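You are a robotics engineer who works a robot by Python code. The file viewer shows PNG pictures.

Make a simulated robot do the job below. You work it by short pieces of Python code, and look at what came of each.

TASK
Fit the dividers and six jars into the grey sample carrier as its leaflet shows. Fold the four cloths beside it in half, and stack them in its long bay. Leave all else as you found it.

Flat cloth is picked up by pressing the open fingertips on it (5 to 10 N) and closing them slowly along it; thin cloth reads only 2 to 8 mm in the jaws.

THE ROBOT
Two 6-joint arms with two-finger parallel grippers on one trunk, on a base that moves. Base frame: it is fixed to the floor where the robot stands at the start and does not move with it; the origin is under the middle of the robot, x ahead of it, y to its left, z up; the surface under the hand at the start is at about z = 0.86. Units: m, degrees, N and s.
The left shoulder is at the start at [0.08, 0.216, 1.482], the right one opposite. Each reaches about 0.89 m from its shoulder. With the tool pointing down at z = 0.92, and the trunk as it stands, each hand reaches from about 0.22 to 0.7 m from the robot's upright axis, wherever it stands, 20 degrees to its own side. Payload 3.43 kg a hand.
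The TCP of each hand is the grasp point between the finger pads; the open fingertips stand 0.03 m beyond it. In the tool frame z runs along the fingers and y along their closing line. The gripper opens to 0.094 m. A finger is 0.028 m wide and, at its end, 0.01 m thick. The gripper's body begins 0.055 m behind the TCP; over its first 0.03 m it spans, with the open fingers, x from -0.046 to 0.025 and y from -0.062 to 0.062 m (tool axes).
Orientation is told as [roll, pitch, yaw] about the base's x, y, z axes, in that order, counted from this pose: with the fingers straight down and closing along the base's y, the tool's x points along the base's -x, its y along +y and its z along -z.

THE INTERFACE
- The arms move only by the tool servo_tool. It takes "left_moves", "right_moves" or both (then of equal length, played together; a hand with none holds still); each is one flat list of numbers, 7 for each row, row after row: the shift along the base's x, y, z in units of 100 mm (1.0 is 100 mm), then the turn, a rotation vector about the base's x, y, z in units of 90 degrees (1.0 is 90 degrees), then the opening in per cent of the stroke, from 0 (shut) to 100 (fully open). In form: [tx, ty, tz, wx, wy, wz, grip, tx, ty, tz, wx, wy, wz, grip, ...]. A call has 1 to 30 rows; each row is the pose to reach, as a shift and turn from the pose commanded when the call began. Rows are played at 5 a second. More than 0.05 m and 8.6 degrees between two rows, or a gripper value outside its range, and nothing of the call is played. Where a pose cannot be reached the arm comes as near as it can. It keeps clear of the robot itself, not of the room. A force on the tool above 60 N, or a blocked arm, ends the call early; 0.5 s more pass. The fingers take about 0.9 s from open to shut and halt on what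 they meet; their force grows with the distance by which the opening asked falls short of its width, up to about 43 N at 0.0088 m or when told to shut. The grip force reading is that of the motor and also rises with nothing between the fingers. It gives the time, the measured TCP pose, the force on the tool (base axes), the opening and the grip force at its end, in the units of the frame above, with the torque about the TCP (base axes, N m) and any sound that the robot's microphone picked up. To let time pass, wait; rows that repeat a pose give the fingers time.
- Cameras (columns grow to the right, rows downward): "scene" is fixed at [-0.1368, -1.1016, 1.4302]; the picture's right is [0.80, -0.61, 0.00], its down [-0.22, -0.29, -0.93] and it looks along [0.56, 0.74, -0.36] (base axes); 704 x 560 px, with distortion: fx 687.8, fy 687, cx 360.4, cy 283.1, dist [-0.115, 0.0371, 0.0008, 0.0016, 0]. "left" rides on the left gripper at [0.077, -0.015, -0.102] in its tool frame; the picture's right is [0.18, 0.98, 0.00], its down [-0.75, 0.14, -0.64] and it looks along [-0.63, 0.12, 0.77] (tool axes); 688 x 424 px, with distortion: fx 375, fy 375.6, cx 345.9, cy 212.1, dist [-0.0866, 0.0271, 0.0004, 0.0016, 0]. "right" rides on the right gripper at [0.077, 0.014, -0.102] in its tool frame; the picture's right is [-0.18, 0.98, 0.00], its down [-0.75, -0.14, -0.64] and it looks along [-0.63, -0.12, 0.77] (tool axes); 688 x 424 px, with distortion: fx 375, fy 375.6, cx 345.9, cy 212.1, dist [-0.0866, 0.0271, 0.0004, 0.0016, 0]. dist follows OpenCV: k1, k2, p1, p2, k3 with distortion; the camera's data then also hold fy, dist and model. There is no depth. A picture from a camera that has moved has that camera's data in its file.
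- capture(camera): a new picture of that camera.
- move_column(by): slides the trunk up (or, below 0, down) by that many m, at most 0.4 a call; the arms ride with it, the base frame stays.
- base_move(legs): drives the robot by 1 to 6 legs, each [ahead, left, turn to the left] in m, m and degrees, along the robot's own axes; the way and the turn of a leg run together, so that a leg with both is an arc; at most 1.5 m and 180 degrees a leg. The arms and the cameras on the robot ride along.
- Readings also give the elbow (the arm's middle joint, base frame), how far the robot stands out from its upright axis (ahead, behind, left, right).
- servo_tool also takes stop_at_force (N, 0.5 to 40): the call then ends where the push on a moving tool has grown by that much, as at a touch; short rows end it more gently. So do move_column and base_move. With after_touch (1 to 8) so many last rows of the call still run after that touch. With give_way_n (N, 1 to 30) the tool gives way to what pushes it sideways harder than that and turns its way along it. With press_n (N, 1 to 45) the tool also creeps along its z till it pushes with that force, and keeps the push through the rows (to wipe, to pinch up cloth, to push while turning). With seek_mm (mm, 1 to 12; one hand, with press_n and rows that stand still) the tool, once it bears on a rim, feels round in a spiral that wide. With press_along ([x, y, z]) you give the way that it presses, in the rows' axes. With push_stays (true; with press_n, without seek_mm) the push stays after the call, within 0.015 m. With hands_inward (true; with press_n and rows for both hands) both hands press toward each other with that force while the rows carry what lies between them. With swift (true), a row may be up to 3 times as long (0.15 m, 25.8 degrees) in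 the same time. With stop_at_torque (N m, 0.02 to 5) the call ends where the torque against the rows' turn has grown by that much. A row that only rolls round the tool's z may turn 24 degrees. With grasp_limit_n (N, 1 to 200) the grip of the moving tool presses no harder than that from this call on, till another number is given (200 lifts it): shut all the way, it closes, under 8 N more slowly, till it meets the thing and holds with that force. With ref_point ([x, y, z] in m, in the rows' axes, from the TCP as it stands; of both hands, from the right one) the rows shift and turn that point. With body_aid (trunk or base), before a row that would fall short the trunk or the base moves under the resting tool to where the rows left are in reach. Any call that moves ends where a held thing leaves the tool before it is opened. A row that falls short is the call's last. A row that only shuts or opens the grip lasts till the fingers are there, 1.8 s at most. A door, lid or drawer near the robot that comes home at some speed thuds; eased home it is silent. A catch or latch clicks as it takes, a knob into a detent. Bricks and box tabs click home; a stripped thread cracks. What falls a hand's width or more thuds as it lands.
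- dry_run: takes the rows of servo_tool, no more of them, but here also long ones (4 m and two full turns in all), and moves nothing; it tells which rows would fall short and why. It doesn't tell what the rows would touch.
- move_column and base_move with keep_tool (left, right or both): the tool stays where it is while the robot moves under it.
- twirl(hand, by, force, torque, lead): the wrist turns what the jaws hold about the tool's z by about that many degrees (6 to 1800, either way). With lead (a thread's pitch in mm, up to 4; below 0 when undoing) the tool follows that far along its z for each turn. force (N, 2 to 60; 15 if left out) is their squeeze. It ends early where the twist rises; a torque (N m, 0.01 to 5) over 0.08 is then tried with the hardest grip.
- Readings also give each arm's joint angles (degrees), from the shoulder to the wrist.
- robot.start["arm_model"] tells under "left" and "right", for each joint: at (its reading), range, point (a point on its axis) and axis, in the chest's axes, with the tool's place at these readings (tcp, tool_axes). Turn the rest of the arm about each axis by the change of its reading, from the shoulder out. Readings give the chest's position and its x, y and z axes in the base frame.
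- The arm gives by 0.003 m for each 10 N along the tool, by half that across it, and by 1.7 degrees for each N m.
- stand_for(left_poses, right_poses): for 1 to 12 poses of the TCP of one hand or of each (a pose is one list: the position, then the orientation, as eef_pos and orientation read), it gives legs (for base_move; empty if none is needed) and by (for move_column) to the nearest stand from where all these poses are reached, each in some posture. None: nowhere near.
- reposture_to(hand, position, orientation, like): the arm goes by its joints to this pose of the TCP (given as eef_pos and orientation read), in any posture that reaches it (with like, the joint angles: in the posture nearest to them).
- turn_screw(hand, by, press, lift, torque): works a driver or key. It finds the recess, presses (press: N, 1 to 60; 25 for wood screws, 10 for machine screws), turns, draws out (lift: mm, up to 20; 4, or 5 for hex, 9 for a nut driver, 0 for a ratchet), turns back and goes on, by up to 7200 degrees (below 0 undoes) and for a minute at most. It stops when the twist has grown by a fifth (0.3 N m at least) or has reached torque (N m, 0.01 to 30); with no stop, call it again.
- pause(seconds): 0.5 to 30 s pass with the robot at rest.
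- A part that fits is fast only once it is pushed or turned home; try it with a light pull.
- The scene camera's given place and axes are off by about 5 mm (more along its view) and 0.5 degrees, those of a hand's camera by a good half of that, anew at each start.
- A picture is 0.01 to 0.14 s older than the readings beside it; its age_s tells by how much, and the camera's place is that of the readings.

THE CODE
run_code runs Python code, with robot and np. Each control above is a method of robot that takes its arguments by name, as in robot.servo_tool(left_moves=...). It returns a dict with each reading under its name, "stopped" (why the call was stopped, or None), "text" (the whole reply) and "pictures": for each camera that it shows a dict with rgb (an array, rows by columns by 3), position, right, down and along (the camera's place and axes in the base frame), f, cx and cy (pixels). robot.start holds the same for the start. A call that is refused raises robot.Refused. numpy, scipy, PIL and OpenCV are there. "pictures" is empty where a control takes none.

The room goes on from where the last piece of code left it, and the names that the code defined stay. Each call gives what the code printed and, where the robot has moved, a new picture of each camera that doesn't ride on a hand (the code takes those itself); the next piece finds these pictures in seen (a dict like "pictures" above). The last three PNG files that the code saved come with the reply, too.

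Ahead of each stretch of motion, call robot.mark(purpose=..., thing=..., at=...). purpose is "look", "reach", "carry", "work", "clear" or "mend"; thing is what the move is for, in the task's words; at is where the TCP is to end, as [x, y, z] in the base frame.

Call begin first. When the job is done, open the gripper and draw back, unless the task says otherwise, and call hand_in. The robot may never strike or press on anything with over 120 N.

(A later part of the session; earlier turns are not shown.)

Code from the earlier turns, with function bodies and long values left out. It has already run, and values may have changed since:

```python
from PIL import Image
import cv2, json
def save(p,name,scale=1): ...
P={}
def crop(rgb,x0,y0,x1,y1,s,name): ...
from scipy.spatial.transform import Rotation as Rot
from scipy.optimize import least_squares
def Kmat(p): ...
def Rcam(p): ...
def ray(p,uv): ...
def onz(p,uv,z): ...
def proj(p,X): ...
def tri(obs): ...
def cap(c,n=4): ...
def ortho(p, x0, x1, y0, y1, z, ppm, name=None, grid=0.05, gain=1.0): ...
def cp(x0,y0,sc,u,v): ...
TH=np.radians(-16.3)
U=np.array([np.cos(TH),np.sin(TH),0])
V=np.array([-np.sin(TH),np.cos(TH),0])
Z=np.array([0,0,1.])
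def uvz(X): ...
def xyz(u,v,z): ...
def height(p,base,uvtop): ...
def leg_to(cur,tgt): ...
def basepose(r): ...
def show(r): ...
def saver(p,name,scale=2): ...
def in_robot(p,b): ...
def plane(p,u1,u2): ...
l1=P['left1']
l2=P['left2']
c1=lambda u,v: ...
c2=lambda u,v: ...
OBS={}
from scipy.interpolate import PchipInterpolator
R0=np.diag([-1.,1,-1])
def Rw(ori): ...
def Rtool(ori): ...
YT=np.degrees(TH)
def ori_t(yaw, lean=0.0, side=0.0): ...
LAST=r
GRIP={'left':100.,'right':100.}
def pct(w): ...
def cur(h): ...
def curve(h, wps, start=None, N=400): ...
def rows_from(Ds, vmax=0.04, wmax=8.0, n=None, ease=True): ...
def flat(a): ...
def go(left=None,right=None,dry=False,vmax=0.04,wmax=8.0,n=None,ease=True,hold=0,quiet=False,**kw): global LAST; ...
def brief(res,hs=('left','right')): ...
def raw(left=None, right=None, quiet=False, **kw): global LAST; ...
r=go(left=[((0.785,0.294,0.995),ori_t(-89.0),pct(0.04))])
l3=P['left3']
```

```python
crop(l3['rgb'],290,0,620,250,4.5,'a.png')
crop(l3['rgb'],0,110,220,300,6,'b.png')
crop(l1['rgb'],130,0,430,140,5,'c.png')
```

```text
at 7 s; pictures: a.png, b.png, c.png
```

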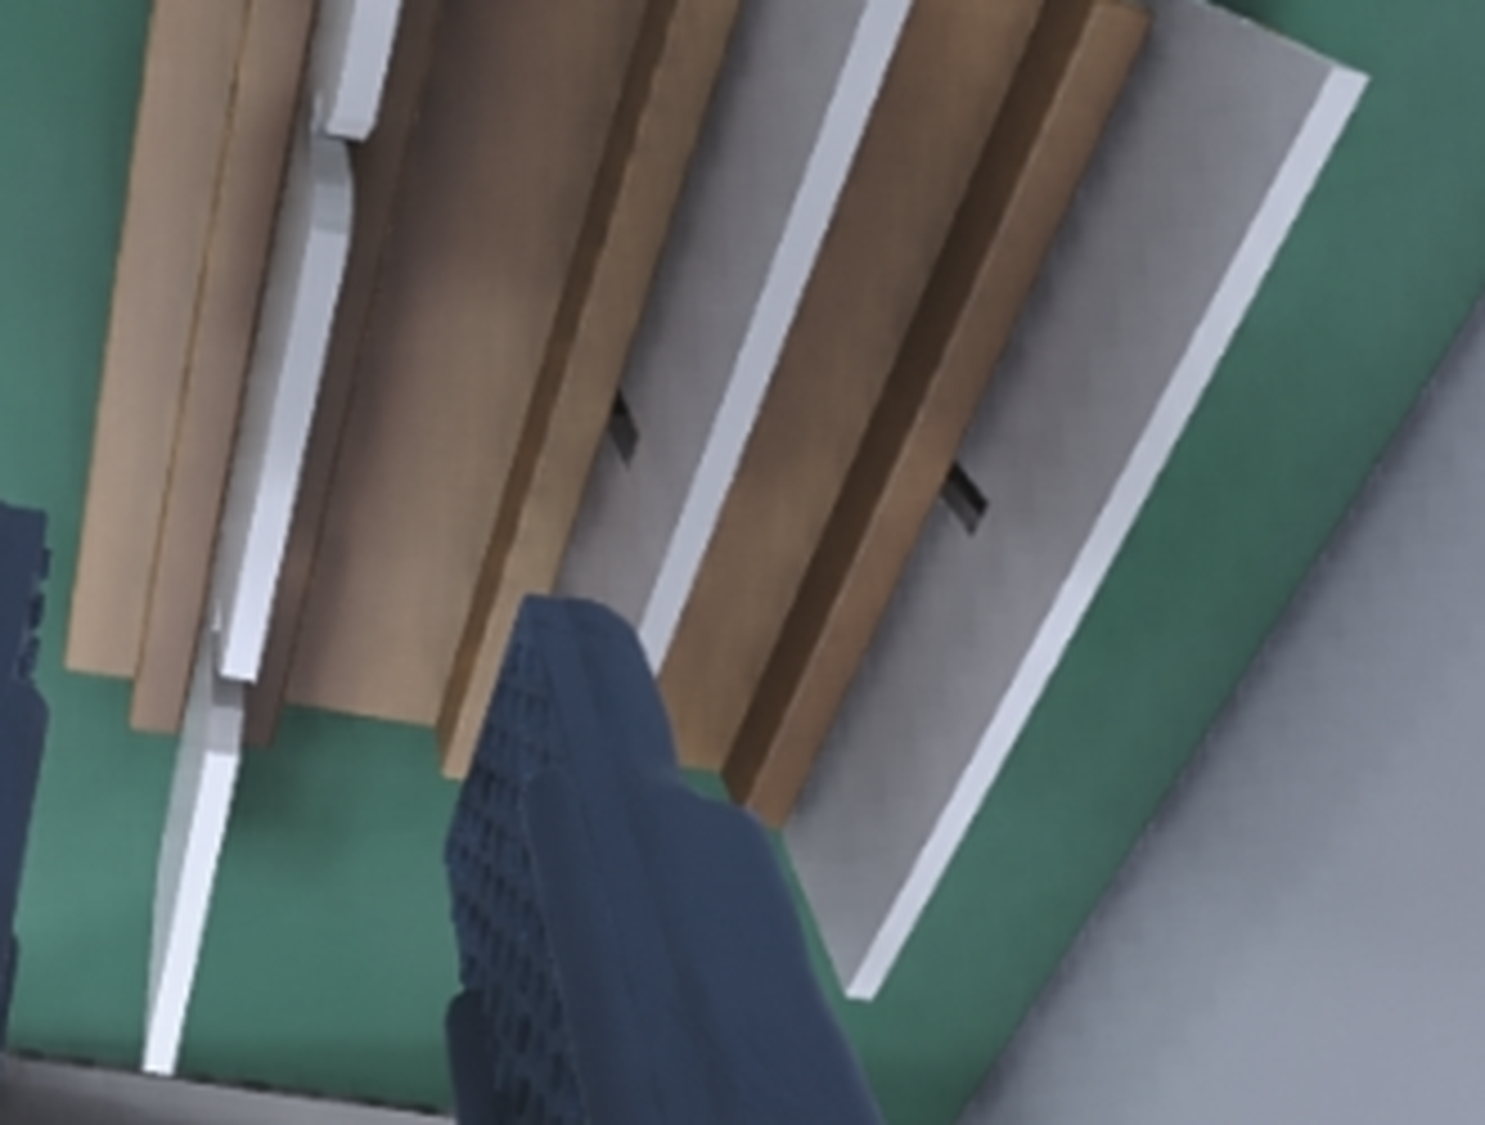

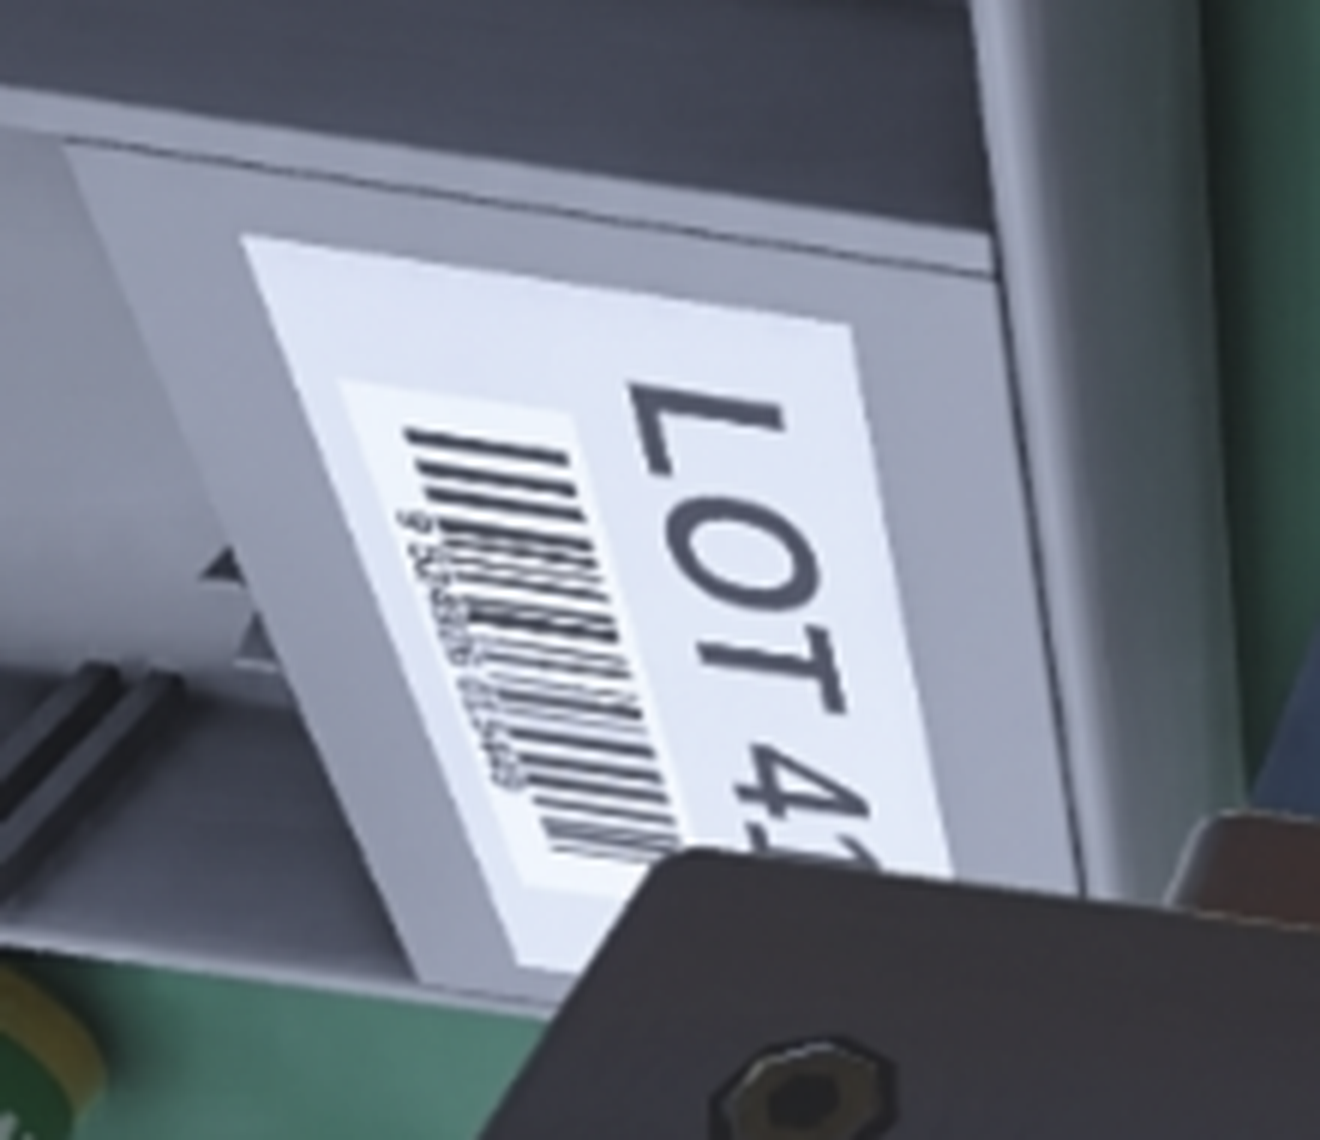

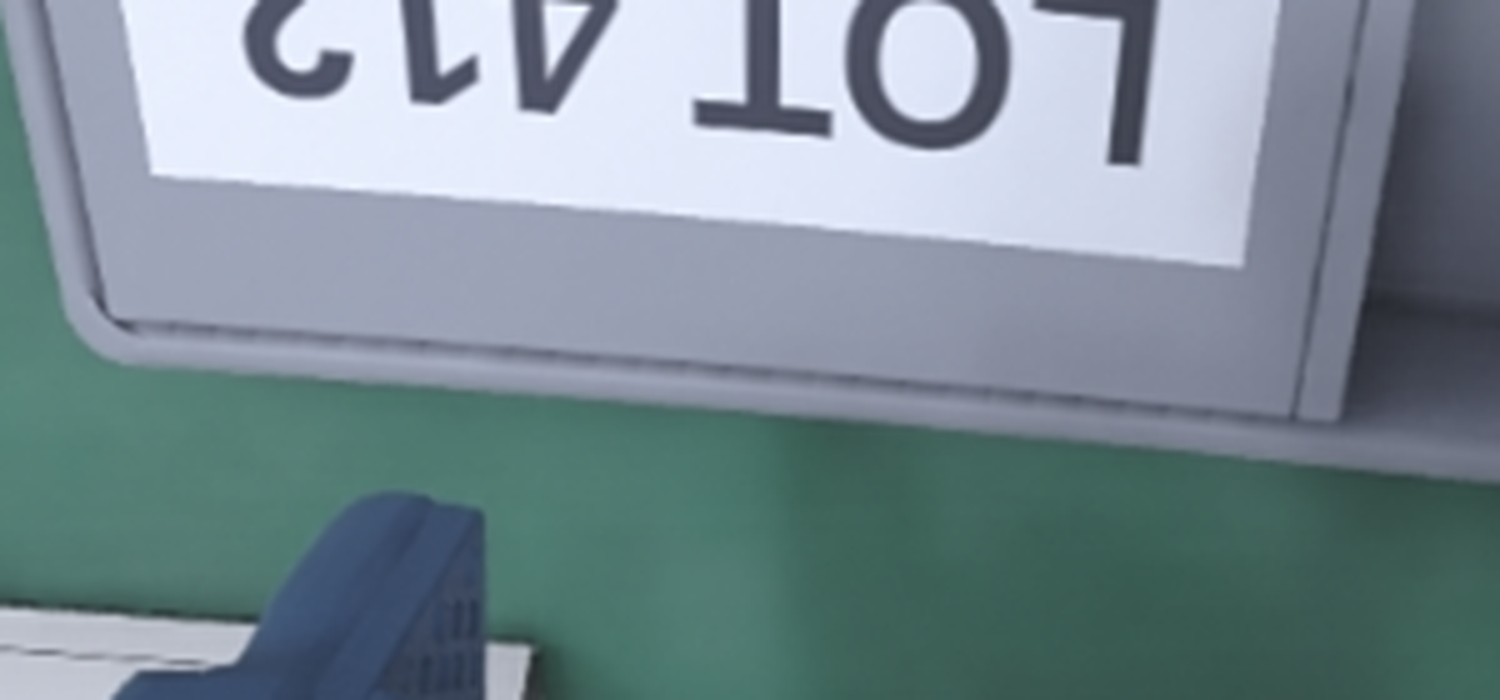

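```python
c0=lambda u,v:cp(30,0,4,u,v); c3=lambda u,v:cp(290,0,4.5,u,v); c3b=lambda u,v:cp(0,110,6,u,v); c1b=lambda u,v:cp(130,0,5,u,v)
OBS['L_r_back'].append(('left3',c3(171,1075)))
OBS['L_r_front'].append(('left3',c3(143,1071)))
OBS['L_n1_r_back'].append(('left3',c3(238,755)))
OBS['L_n1_l_back'].append(('left3',c3(254,682)))
OBS['L_n2_r_back']=[('left2',c2(1018,398)),('left3',c3(348,234))]
OBS['rack_r_top'].append(('left3',c3(66,667)))
OBS['rail_r_top'].append(('left3',c3(131,728)))
OBS['S2_r_back']=[('left2',c2(286,975)),('left3',c3(872,999))]
OBS['S2_l_back']=[('left2',c2(1054,918)),('left3',c3(1370,77))]
OBS['S2_l_front']=[('left2',c2(1059,901)),('left3',c3(1335,66))]
OBS['rail2_r']=[('left2',c2(273,535)),('left3',c3(443,775))]
OBS['lab_fr']=[('left0',c0(176,791)),('left1',c1b(151,175))]
OBS['lab_fl']=[('left0',c0(790,996)),('left1',c1b(1243,268)),('left3',c3b(850,326))]
OBS['lab_nl']=[('left0',c0(884,768)),('left3',c3b(240,234))]
OBS['lab_nr']=[('left0',c0(185,502)),('left3',c3b(517,965))]
OBS['blk_nr']=[('left0',c0(136,390)),('left3',c3b(420,982))]
OBS['blk_nl']=[('left0',c0(958,712)),('left3',c3b(62,146))]
OBS['mid_far']=[('left1',c1b(1339,421)),('left3',c3b(991,236))]
CAL={'left':np.zeros(6),'right':np.zeros(6),'scene':np.zeros(6)}
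def corr(p,c):
    R=Rcam(p);q=dict(p)
    q['position']=np.array(p['position'])+c[:3]@R
    R2=Rot.from_rotvec(c[3:]).as_matrix()@R
    q['right'],q['down'],q['along']=R2
    return q
def camof(n): return 'left' if n.startswith('left') else 'right' if n.startswith('right') else 'scene'
def C(n): return corr(P[n],CAL[camof(n)])
def bundle(OBS,cams=('left',),pose_sig=(0.0004,0.0006),px=0.35,extra=None):
    keys=list(OBS);names=sorted({n for o in OBS.values() for n,_ in o if camof(n)!='scene'})
    X0=np.array([tri([(C(n),q) for n,q in OBS[k]])[0] for k in keys])
    nc=len(cams)*6;nn=len(names)*6
    def f(x):
        cal={c:(x[6*cams.index(c):6*cams.index(c)+6] if c in cams else CAL[c]) for c in CAL}
        pp={n:corr(P[n],cal[camof(n)]+x[nc+6*i:nc+6*i+6]) for i,n in enumerate(names)}
        X=x[nc+nn:].reshape(-1,3);res=[]
        for k,Xk in zip(keys,X):
            for n,q in OBS[k]:
                res+=list((proj(pp[n] if n in pp else corr(P[n],cal['scene']),Xk)-q)/px)
        for c in cams:
            sg=(0.005,0.009) if c=='scene' else (0.002,0.004)
            res+=list(cal[c][:3]/sg[0])+list(cal[c][3:]/sg[1])
        e=x[nc:nc+nn].reshape(-1,6);res+=list((e[:,:3]/pose_sig[0]).ravel())+list((e[:,3:]/pose_sig[1]).ravel())
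        if extra: res+=list(extra(cal,dict(zip(keys,X))))
        return np.array(res)
    x0=np.r_[np.concatenate([CAL[c] for c in cams]),np.zeros(nn),X0.ravel()]
    so=least_squares(f,x0,loss='soft_l1',f_scale=2,x_scale=1e-3)
    cov=np.linalg.inv(so.jac.T@so.jac)
    for i,c in enumerate(cams):
        CAL[c]=so.x[6*i:6*i+6];print(c,'mm',CAL[c][:3]*1e3,'deg',np.degrees(CAL[c][3:]),'sd',np.sqrt(np.diag(cov))[6*i:6*i+3]*1e3,np.degrees(np.sqrt(np.diag(cov))[6*i+3:6*i+6]))
    print({n:np.round(so.x[nc+6*i:nc+6*i+3]*1e3,1).tolist() for i,n in enumerate(names)})
    X=dict(zip(keys,so.x[nc+nn:].reshape(-1,3)))
    for k in keys: print(k,uvz(X[k]),[np.round(proj(C(n),X[k])-q,1).tolist() for n,q in OBS[k]])
    return X
X=bundle(OBS)
# fingertip check in the tool frame
def tool_ray_z(p,res,h,uv,zt):
    R=Rtool(res[h+'_orientation']);o=(np.array(p['position'])-np.array(res[h+'_eef_pos']))@R;d=ray(p,uv)[0]@R
    return o+d*(zt-o[2])/d[2]
for q in [c3(46,510),c3(524,595),c3(446,858)]:
    print(tool_ray_z(C('left3'),r,'left',q,0.03),tool_ray_z(P['left3'],r,'left',q,0.03))
```

```text
left mm [-0.4734  0.6844  0.5474] deg [-0.0331  0.1095 -0.1897] sd [0.6482 1.3879 1.6086] [0.0959 0.1321 0.1389]
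{'left0': [0.0, -0.0, -0.1], 'left1': [-0.2, -0.2, 0.0], 'left2': [0.3, 0.1, 0.2], 'left3': [-0.1, 0.1, -0.2]}
L_r_back [0.7896 0.1957 0.9209] [[-0.4, -0.2], [0.5, 0.1], [-0.2, 0.2]]
L_r_front [0.7854 0.1956 0.9208] [[-0.6, -0.3], [0.7, 0.2], [-0.2, 0.2]]
L_n1_r_back [0.7888 0.2527 0.9211] [[-0.2, -0.4], [0.4, 0.3], [-0.2, 0.3]]
L_n1_l_back [0.7886 0.2637 0.9212] [[-0.6, -0.4], [0.5, 0.4], [-0.3, 0.1]]
S1_r_back [0.8376 0.229  0.9205] [[-0.2, -0.2], [0.3, 0.0]]
rack_r_top [0.7655 0.2303 0.8698] [[-0.2, -0.1], [0.3, -0.0], [-0.0, 0.3]]
rail_r_top [0.7764 0.2305 0.8845] [[0.3, -0.5], [0.1, 0.6], [-0.3, 0.3]]
leaf_bl [0.7469 0.1411 0.8679] [[-0.7, -0.3], [0.9, 0.3]]
L_n2_r_back [0.7877 0.3179 0.9218] [[0.3, 0.1], [-0.1, 0.2]]
S2_r_back [0.8855 0.2296 0.9208] [[0.4, -0.0], [-0.0, 0.3]]
S2_l_back [0.8832 0.3544 0.9218] [[0.2, 0.2], [0.0, 0.1]]
S2_l_front [0.8797 0.3544 0.9211] [[0.3, -0.2], [0.1, 0.3]]
rail2_r [0.825  0.2307 0.8835] [[0.5, -0.1], [0.0, 0.4]]
lab_fr [0.6715 0.1195 0.916 ] [[-0.2, -0.0], [-0.3, -0.3]]
lab_fl [0.6715 0.2293 0.9156] [[-0.0, 0.1], [-0.6, -0.3], [-0.4, 0.1]]
lab_nl [0.6117 0.2294 0.916 ] [[0.3, -0.1], [-0.3, 0.4]]
lab_nr [0.6115 0.1194 0.9158] [[-0.1, -0.0], [-0.3, 0.2]]
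blk_nr [0.5963 0.1116 0.9149] [[-0.1, -0.1], [-0.3, 0.2]]
blk_nl [0.5964 0.2364 0.9153] [[-0.2, 0.0], [-0.5, 0.0]]
mid_far [0.6865 0.2421 0.9149] [[-0.5, -0.2], [-0.4, 0.1]]
[ 0.0117 -0.0204  0.03  ] [ 0.0125 -0.0199  0.03  ]
[0.0113 0.0218 0.03  ] [0.0123 0.0223 0.03  ]
[-0.0178  0.0223  0.03  ] [-0.0169  0.0229  0.03  ]
at 7 s; pictures: none, as the robot has not moved
```

```python
r=go(left=[((0.7862,0.2908,0.96),ori_t(-89.1),pct(0.028)),((0.7862,0.2908,0.923),)],vmax=0.025)
P['left4']=cap('left');saver(P['left4'],'a.png')
```

```text
t 8.9 stopped: None chest z 1.4822
  left [0.7859 0.2918 0.9235] ori [0.1, 0.2] yawT -88.7 F [0.  0.2 3.7] M [ 0.06 -0.14  0.11] w 0.0281 ff 0.1
  >> left joints allow a turn about the tool's z of: [100.0, -240.0]
at 9 s; pictures: scene, a.png
```

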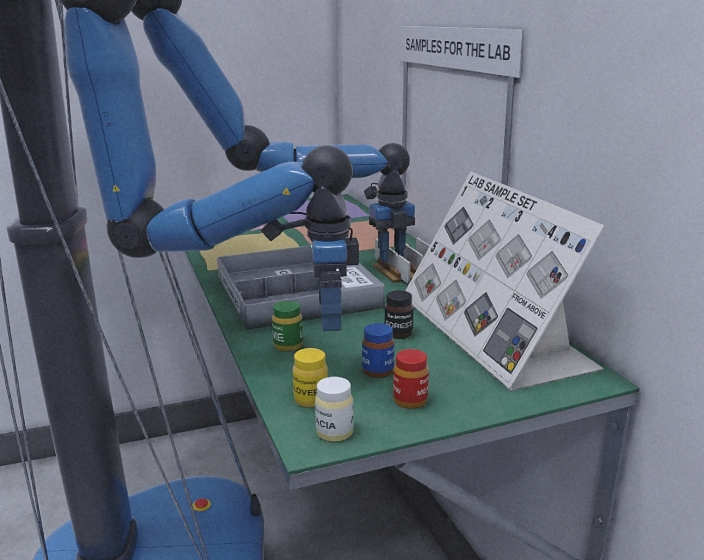

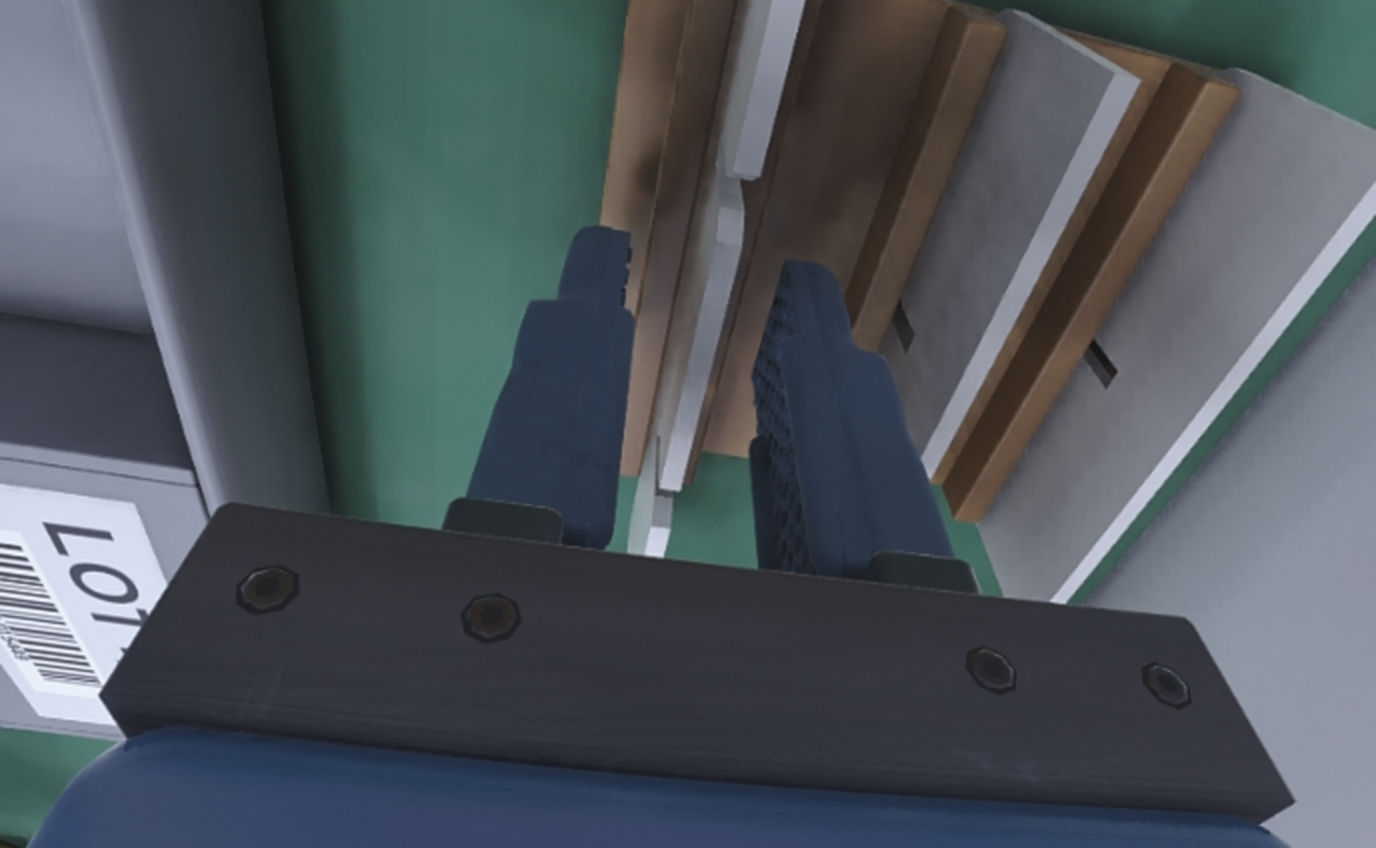

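```python
for nm,q in dict(n2r_f=(716,243),n2r_b=(742,247),n1l_f=(659,489),n1l_b=(681,492),n1r_b=(668,529),s1_lf=(1119,69),s1_lb=(1141,81)).items():
    print(nm,uvz(onz(C('left4'),np.array(q)/2-.25,0.921)))
r=raw(left=[[0,0,0,0]])
P['left5']=cap('left');saver(P['left5'],'a.png');R5=r
```

```text
n2r_f [0.7842 0.3171 0.921 ]
n2r_b [0.7882 0.3173 0.921 ]
n1l_f [0.7848 0.2633 0.921 ]
n1l_b [0.7893 0.2634 0.921 ]
n1r_b [0.7887 0.2522 0.921 ]
s1_lf [0.832  0.3541 0.921 ]
s1_lb [0.8359 0.3534 0.921 ]
t 9.9 stopped: None chest z 1.4822
  left [0.786  0.2917 0.9232] ori [0.1, 0.2] yawT -88.8 F [0.1 0.2 3.4] M [ 0.01 -0.12  0.12] w 0.0026 ff 42.9
  >> left joints allow a turn about the tool's z of: [100.0, -240.0]
at 10 s; pictures: scene, a.png
```

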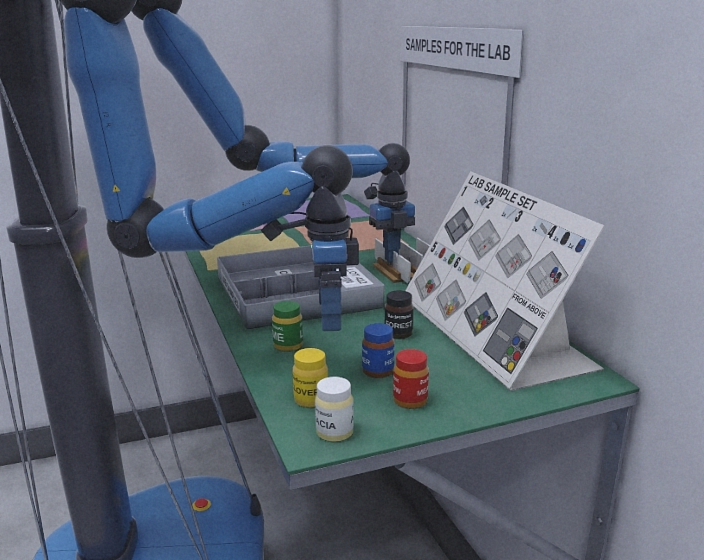

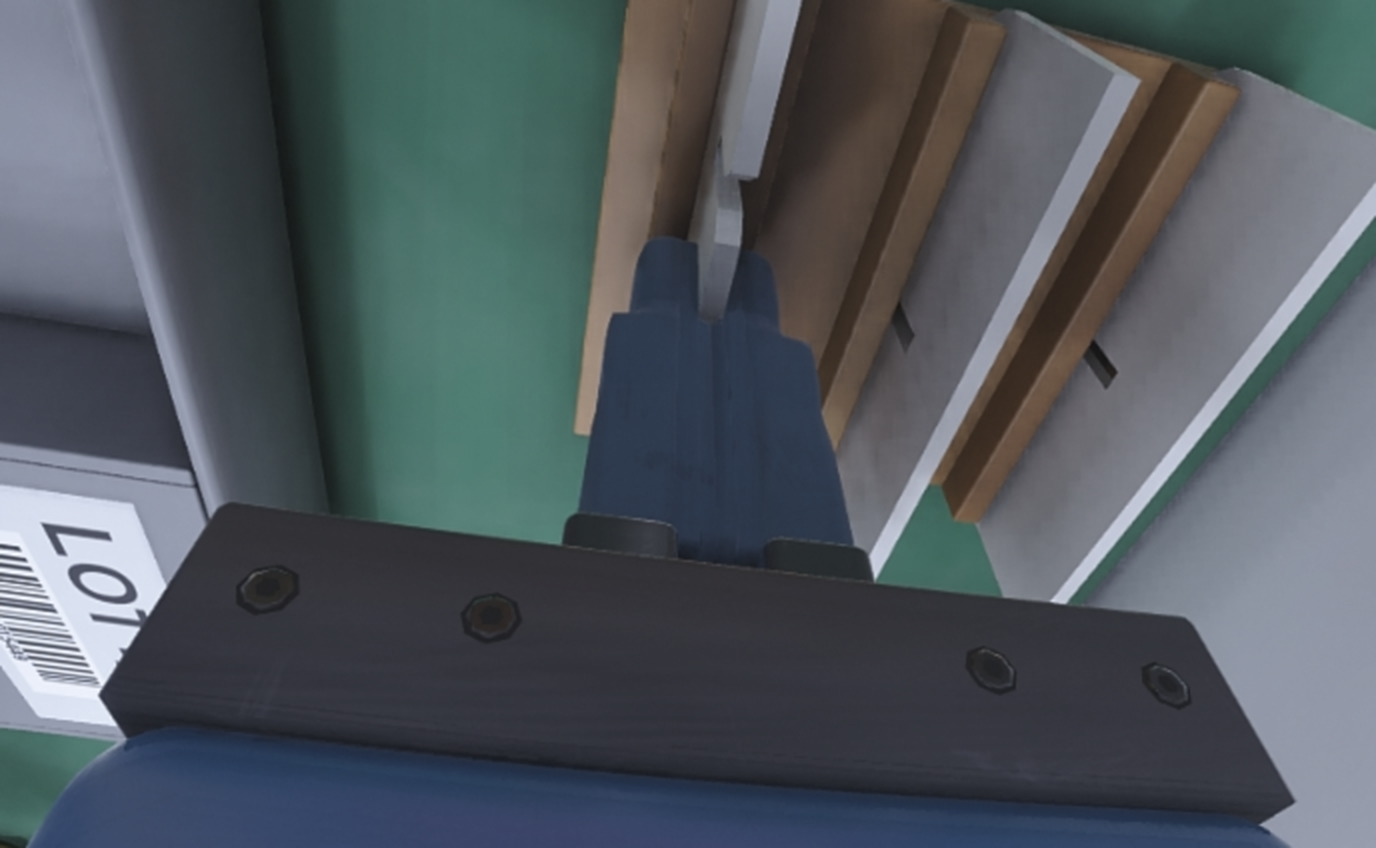

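```python
robot.mark(purpose='carry',thing='long divider',at=list(xyz(0.4987,0.174,0.918)))
wp=[((0.786,0.2917,0.955),),((0.76,0.285,0.992),ori_t(-84)),((0.56,0.195,0.995),ori_t(-10)),((0.4987,0.174,0.98),ori_t(0))]
go(left=wp,dry=True)
r=go(left=wp)
P['left6']=cap('left');saver(P['left6'],'a.png');R6=r
P['scene6']=cap('scene',8);crop(P['scene6']['rgb'],205,215,400,340,7,'b.png')
```

```text
14 rows; every row is in reach
t 13.2 stopped: None chest z 1.4822
  left [0.4985 0.1745 0.9798] ori [-0.2, 0.0] yawT -0.3 F [ 0.1 -1.   2.3] M [ 0.11 -0.14  0.12] w 0.0026 ff 43.1
  >> left joints allow a turn about the tool's z of: [220.0, -110.0]
at 13 s; pictures: scene, a.png, b.png
```

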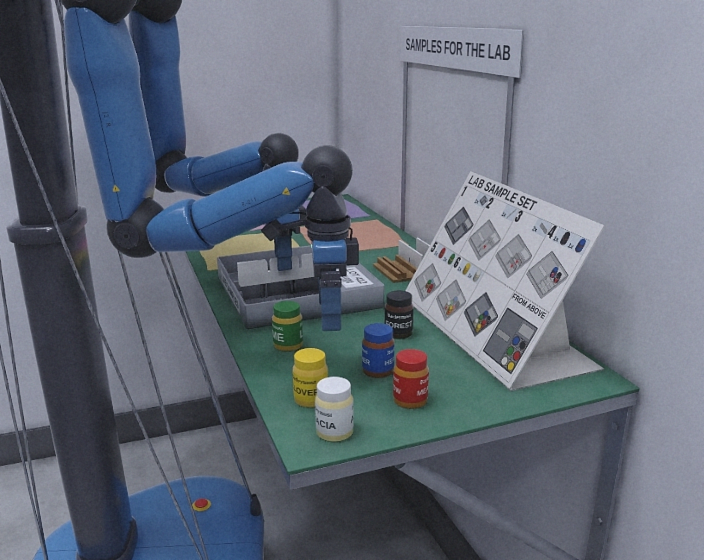

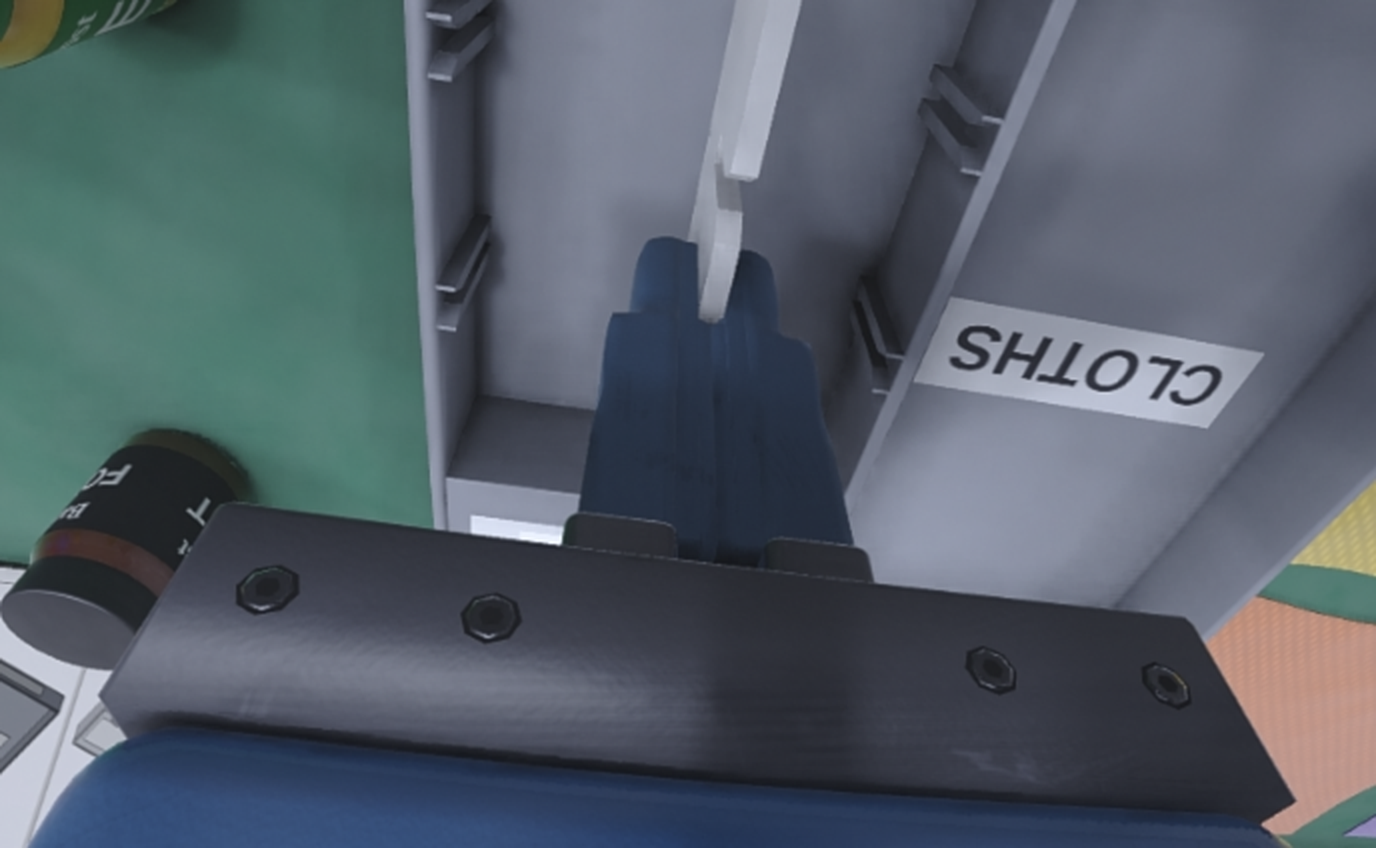

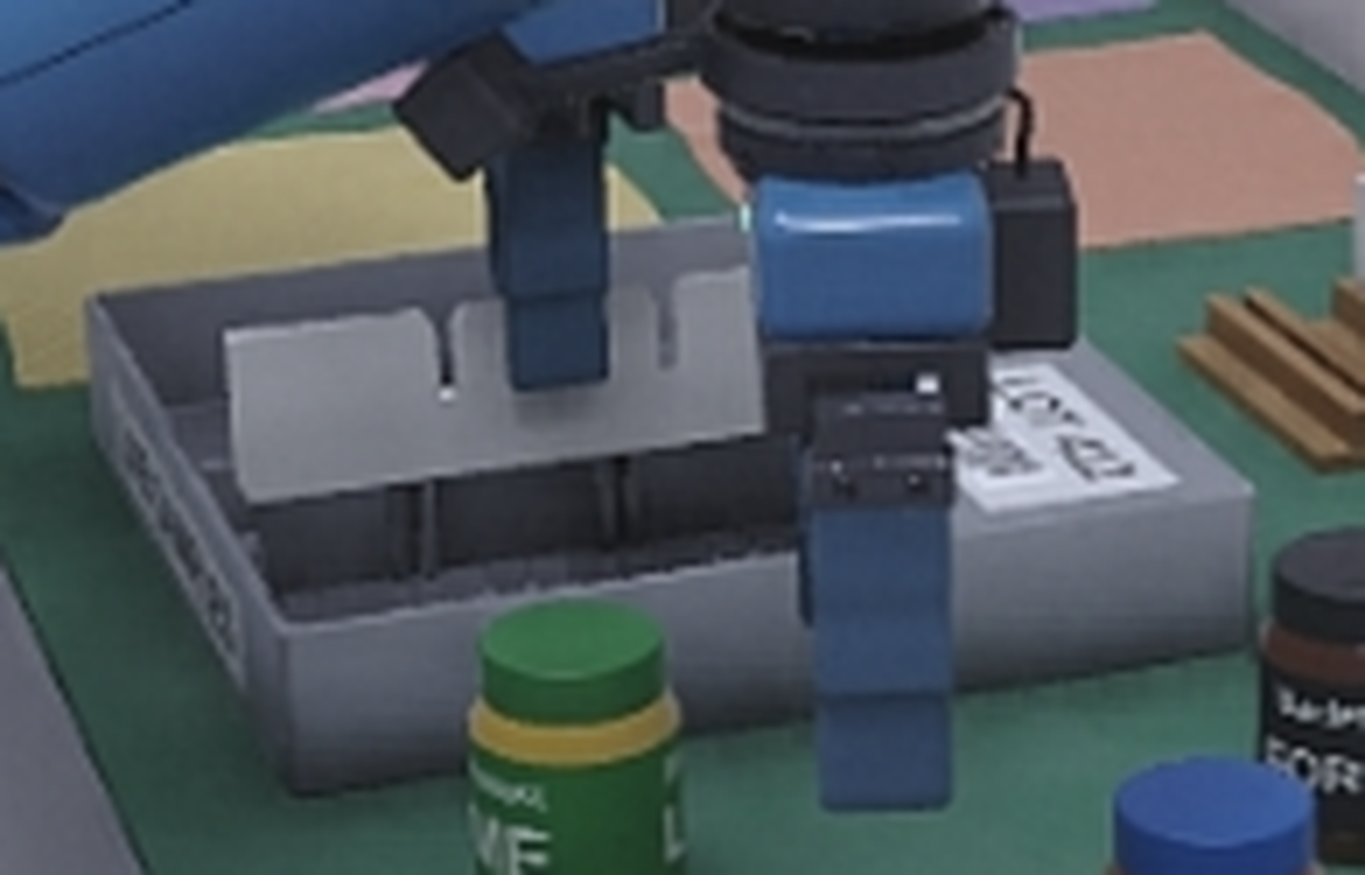

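```python
def orthoT(p,u0,u1,v0,v1,z,ppm,name=None,grid=0.01,gain=1.0,lab=2,marks=()):
    H=int(round((u1-u0)*ppm));W=int(round((v1-v0)*ppm))
    us=u1-(np.arange(H)+.5)/ppm; vs=v1-(np.arange(W)+.5)/ppm
    A,B=np.meshgrid(us,vs,indexing='ij')
    Xw=A.ravel()[:,None]*U+B.ravel()[:,None]*V+z*Z
    uv=proj(p,Xw).astype(np.float32).reshape(H,W,2)
    im=cv2.remap(p['rgb'],uv[...,0],uv[...,1],cv2.INTER_CUBIC)
    im=np.clip(im*gain,0,255).astype(np.uint8)
    if grid:
        gu=np.arange(np.ceil(u0/grid-1e-6),np.floor(u1/grid+1e-6)+1);gv=np.arange(np.ceil(v0/grid-1e-6),np.floor(v1/grid+1e-6)+1)
        for a in gu:
            rr=int((u1-a*grid)*ppm)
            if a%lab==0: cv2.putText(im,'%.2f'%(a*grid),(2,rr+4),0,0.45,(255,255,0),1)
            for b in gv: cv2.drawMarker(im,(int((v1-b*grid)*ppm),rr),(255,0,0),cv2.MARKER_CROSS,5,1)
        for b in gv:
            if b%lab==0: cv2.putText(im,'%.2f'%(b*grid),(int((v1-b*grid)*ppm)-16,14),0,0.45,(255,255,0),1)
    for m in marks: cv2.drawMarker(im,(int((v1-m[1])*ppm),int((u1-m[0])*ppm)),(0,255,255),cv2.MARKER_TILTED_CROSS,12,1)
    if name: Image.fromarray(im).save(name)
    return im
l6=C('left6')
orthoT(l6,0.44,0.62,0.09,0.26,0.915,6000,'a.png')
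crop(l6['rgb'],190,0,530,280,4,'b.png')
```

```text
at 13 s; pictures: a.png, b.png
```

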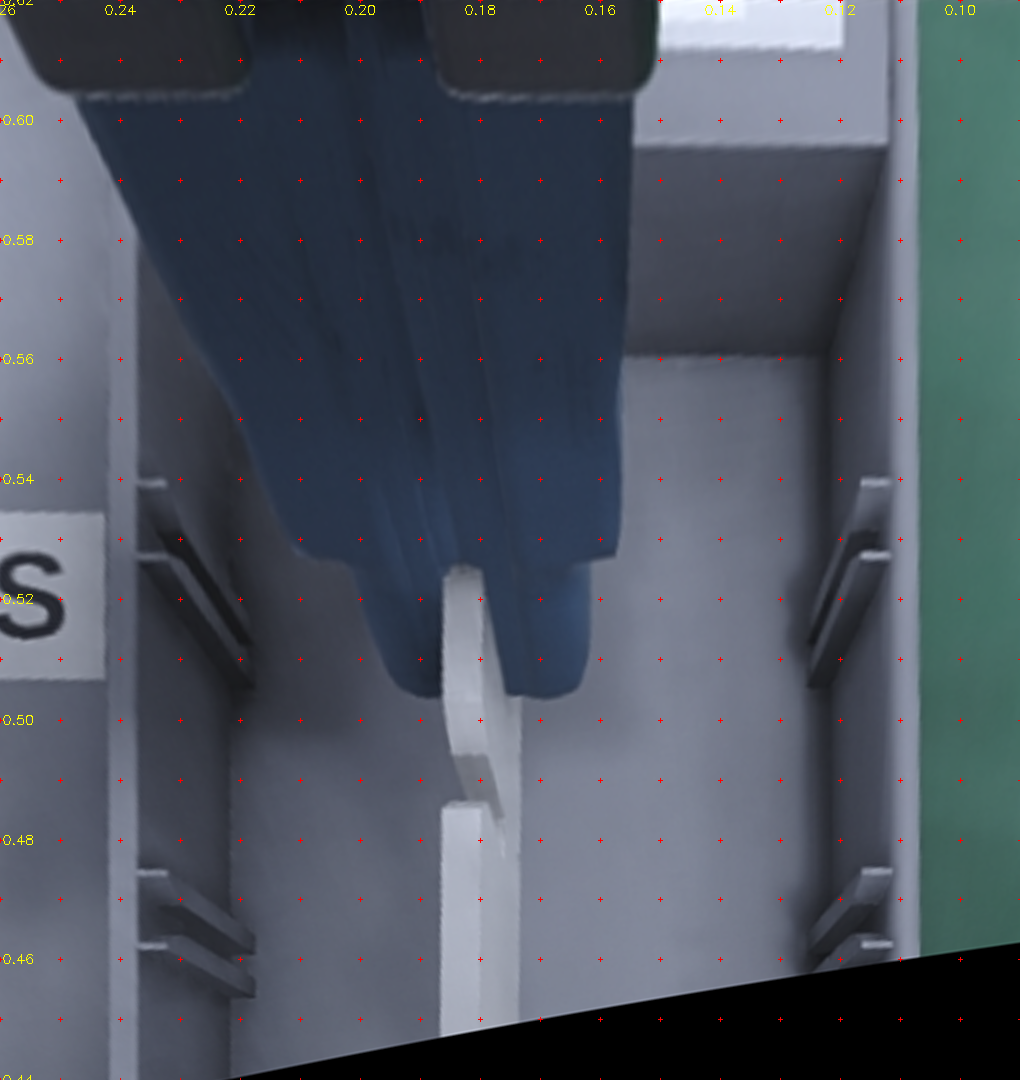

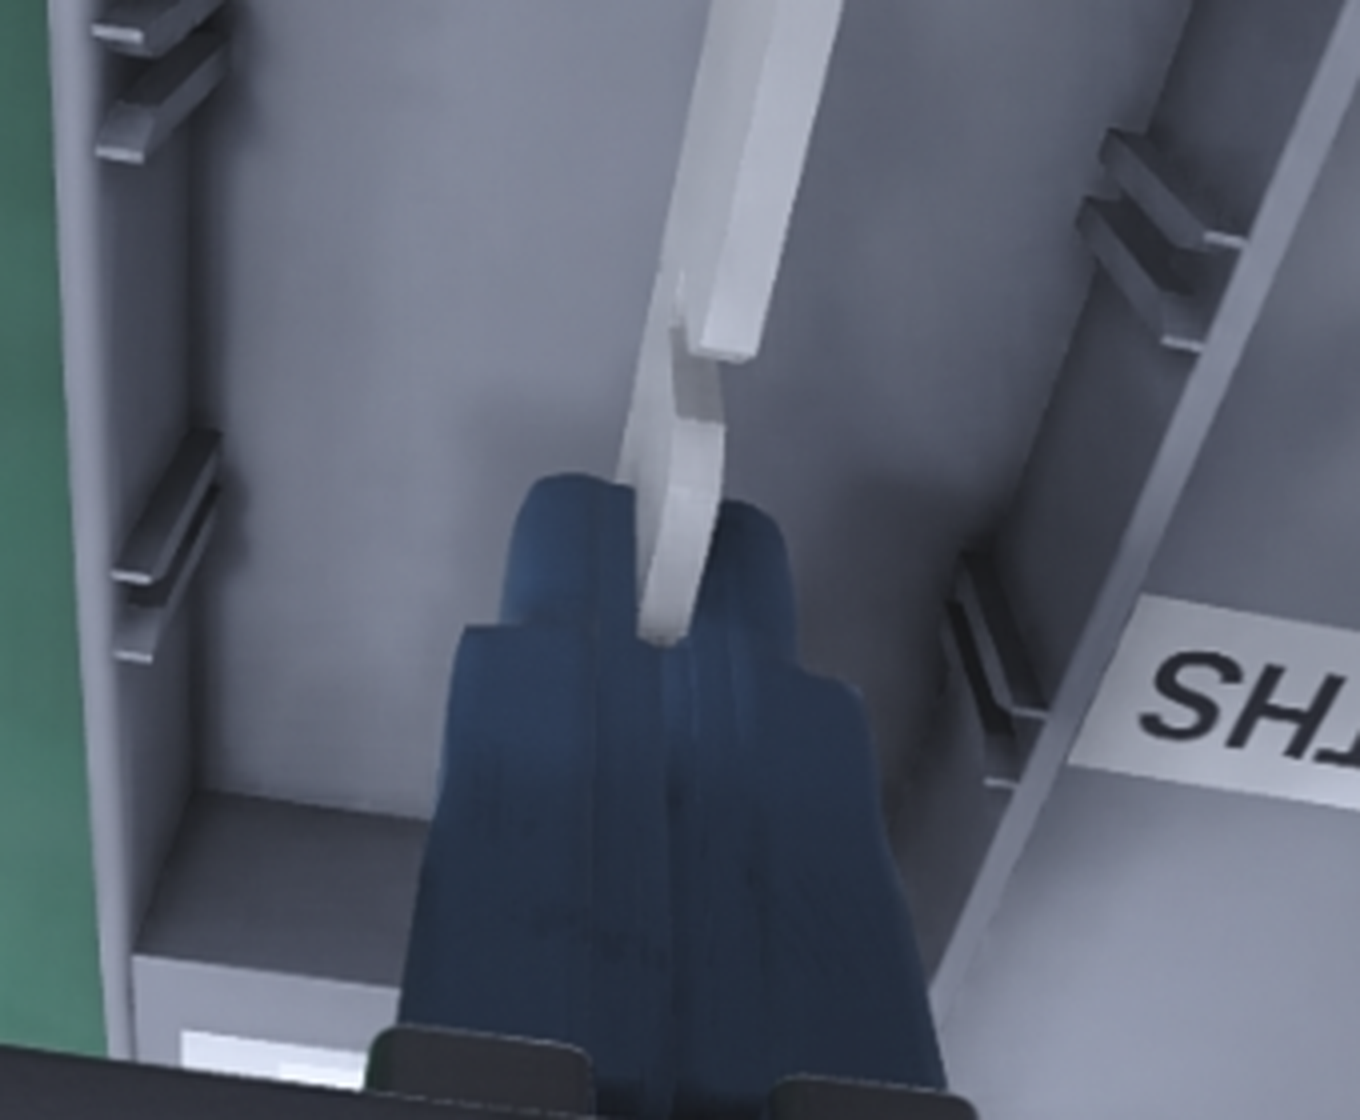

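```python
zt=R6['left_eef_pos'][2]-0.0022
pts=[uvz(onz(l6,cp(190,0,4,*q),zt)) for q in [(671,483),(720,490),(703,345),(755,350),(775,0),(843,0)]]
print(np.array(pts))
nc=np.mean(pts[:4],0);print('notch centre',nc)
tc=uvz(R6['left_eef_pos'])
tgt=np.array([tc[0]+(0.4685-nc[0]),0.1744,0.915]);print(tgt)
r=go(left=[((tgt[0],tgt[1],0.972),ori_t(0)),((tgt[0],tgt[1],0.915),)],vmax=0.008,stop_at_force=9)
P['left7']=cap('left');saver(P['left7'],'a.png');R7=r
P['scene7']=cap('scene',8);crop(P['scene7']['rgb'],205,215,400,340,7,'b.png')
```

```text
[[0.4729 0.1727 0.9776]
 [0.4728 0.1765 0.9776]
 [0.4618 0.1728 0.9776]
 [0.4615 0.1766 0.9776]
 [0.4387 0.1726 0.9776]
 [0.438  0.1769 0.9776]]
notch centre [0.4673 0.1747 0.9776]
[0.4997 0.1744 0.915 ]
t 16.5 stopped: stopped in row 10 (left hand): the force on the tool changed by as much as was asked; the commanded pose now lies on the row's line, as far along as the tool got chest z 1.4821
  left [0.5003 0.1739 0.923 ] ori [-0.1, 0.1] yawT 0.2 F [-0.5 -0.5  2.5] M [ 0.04 -0.06  0.06] w 0.0026 ff 43.1
  >> left joints allow a turn about the tool's z of: [220.0, -110.0] | stopped in row 10 (left hand): the force on the tool changed by as much as was asked; the commanded pose now lies on the row's line, as far along as the tool got
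at 16 s; pictures: scene, a.png, b.png
```

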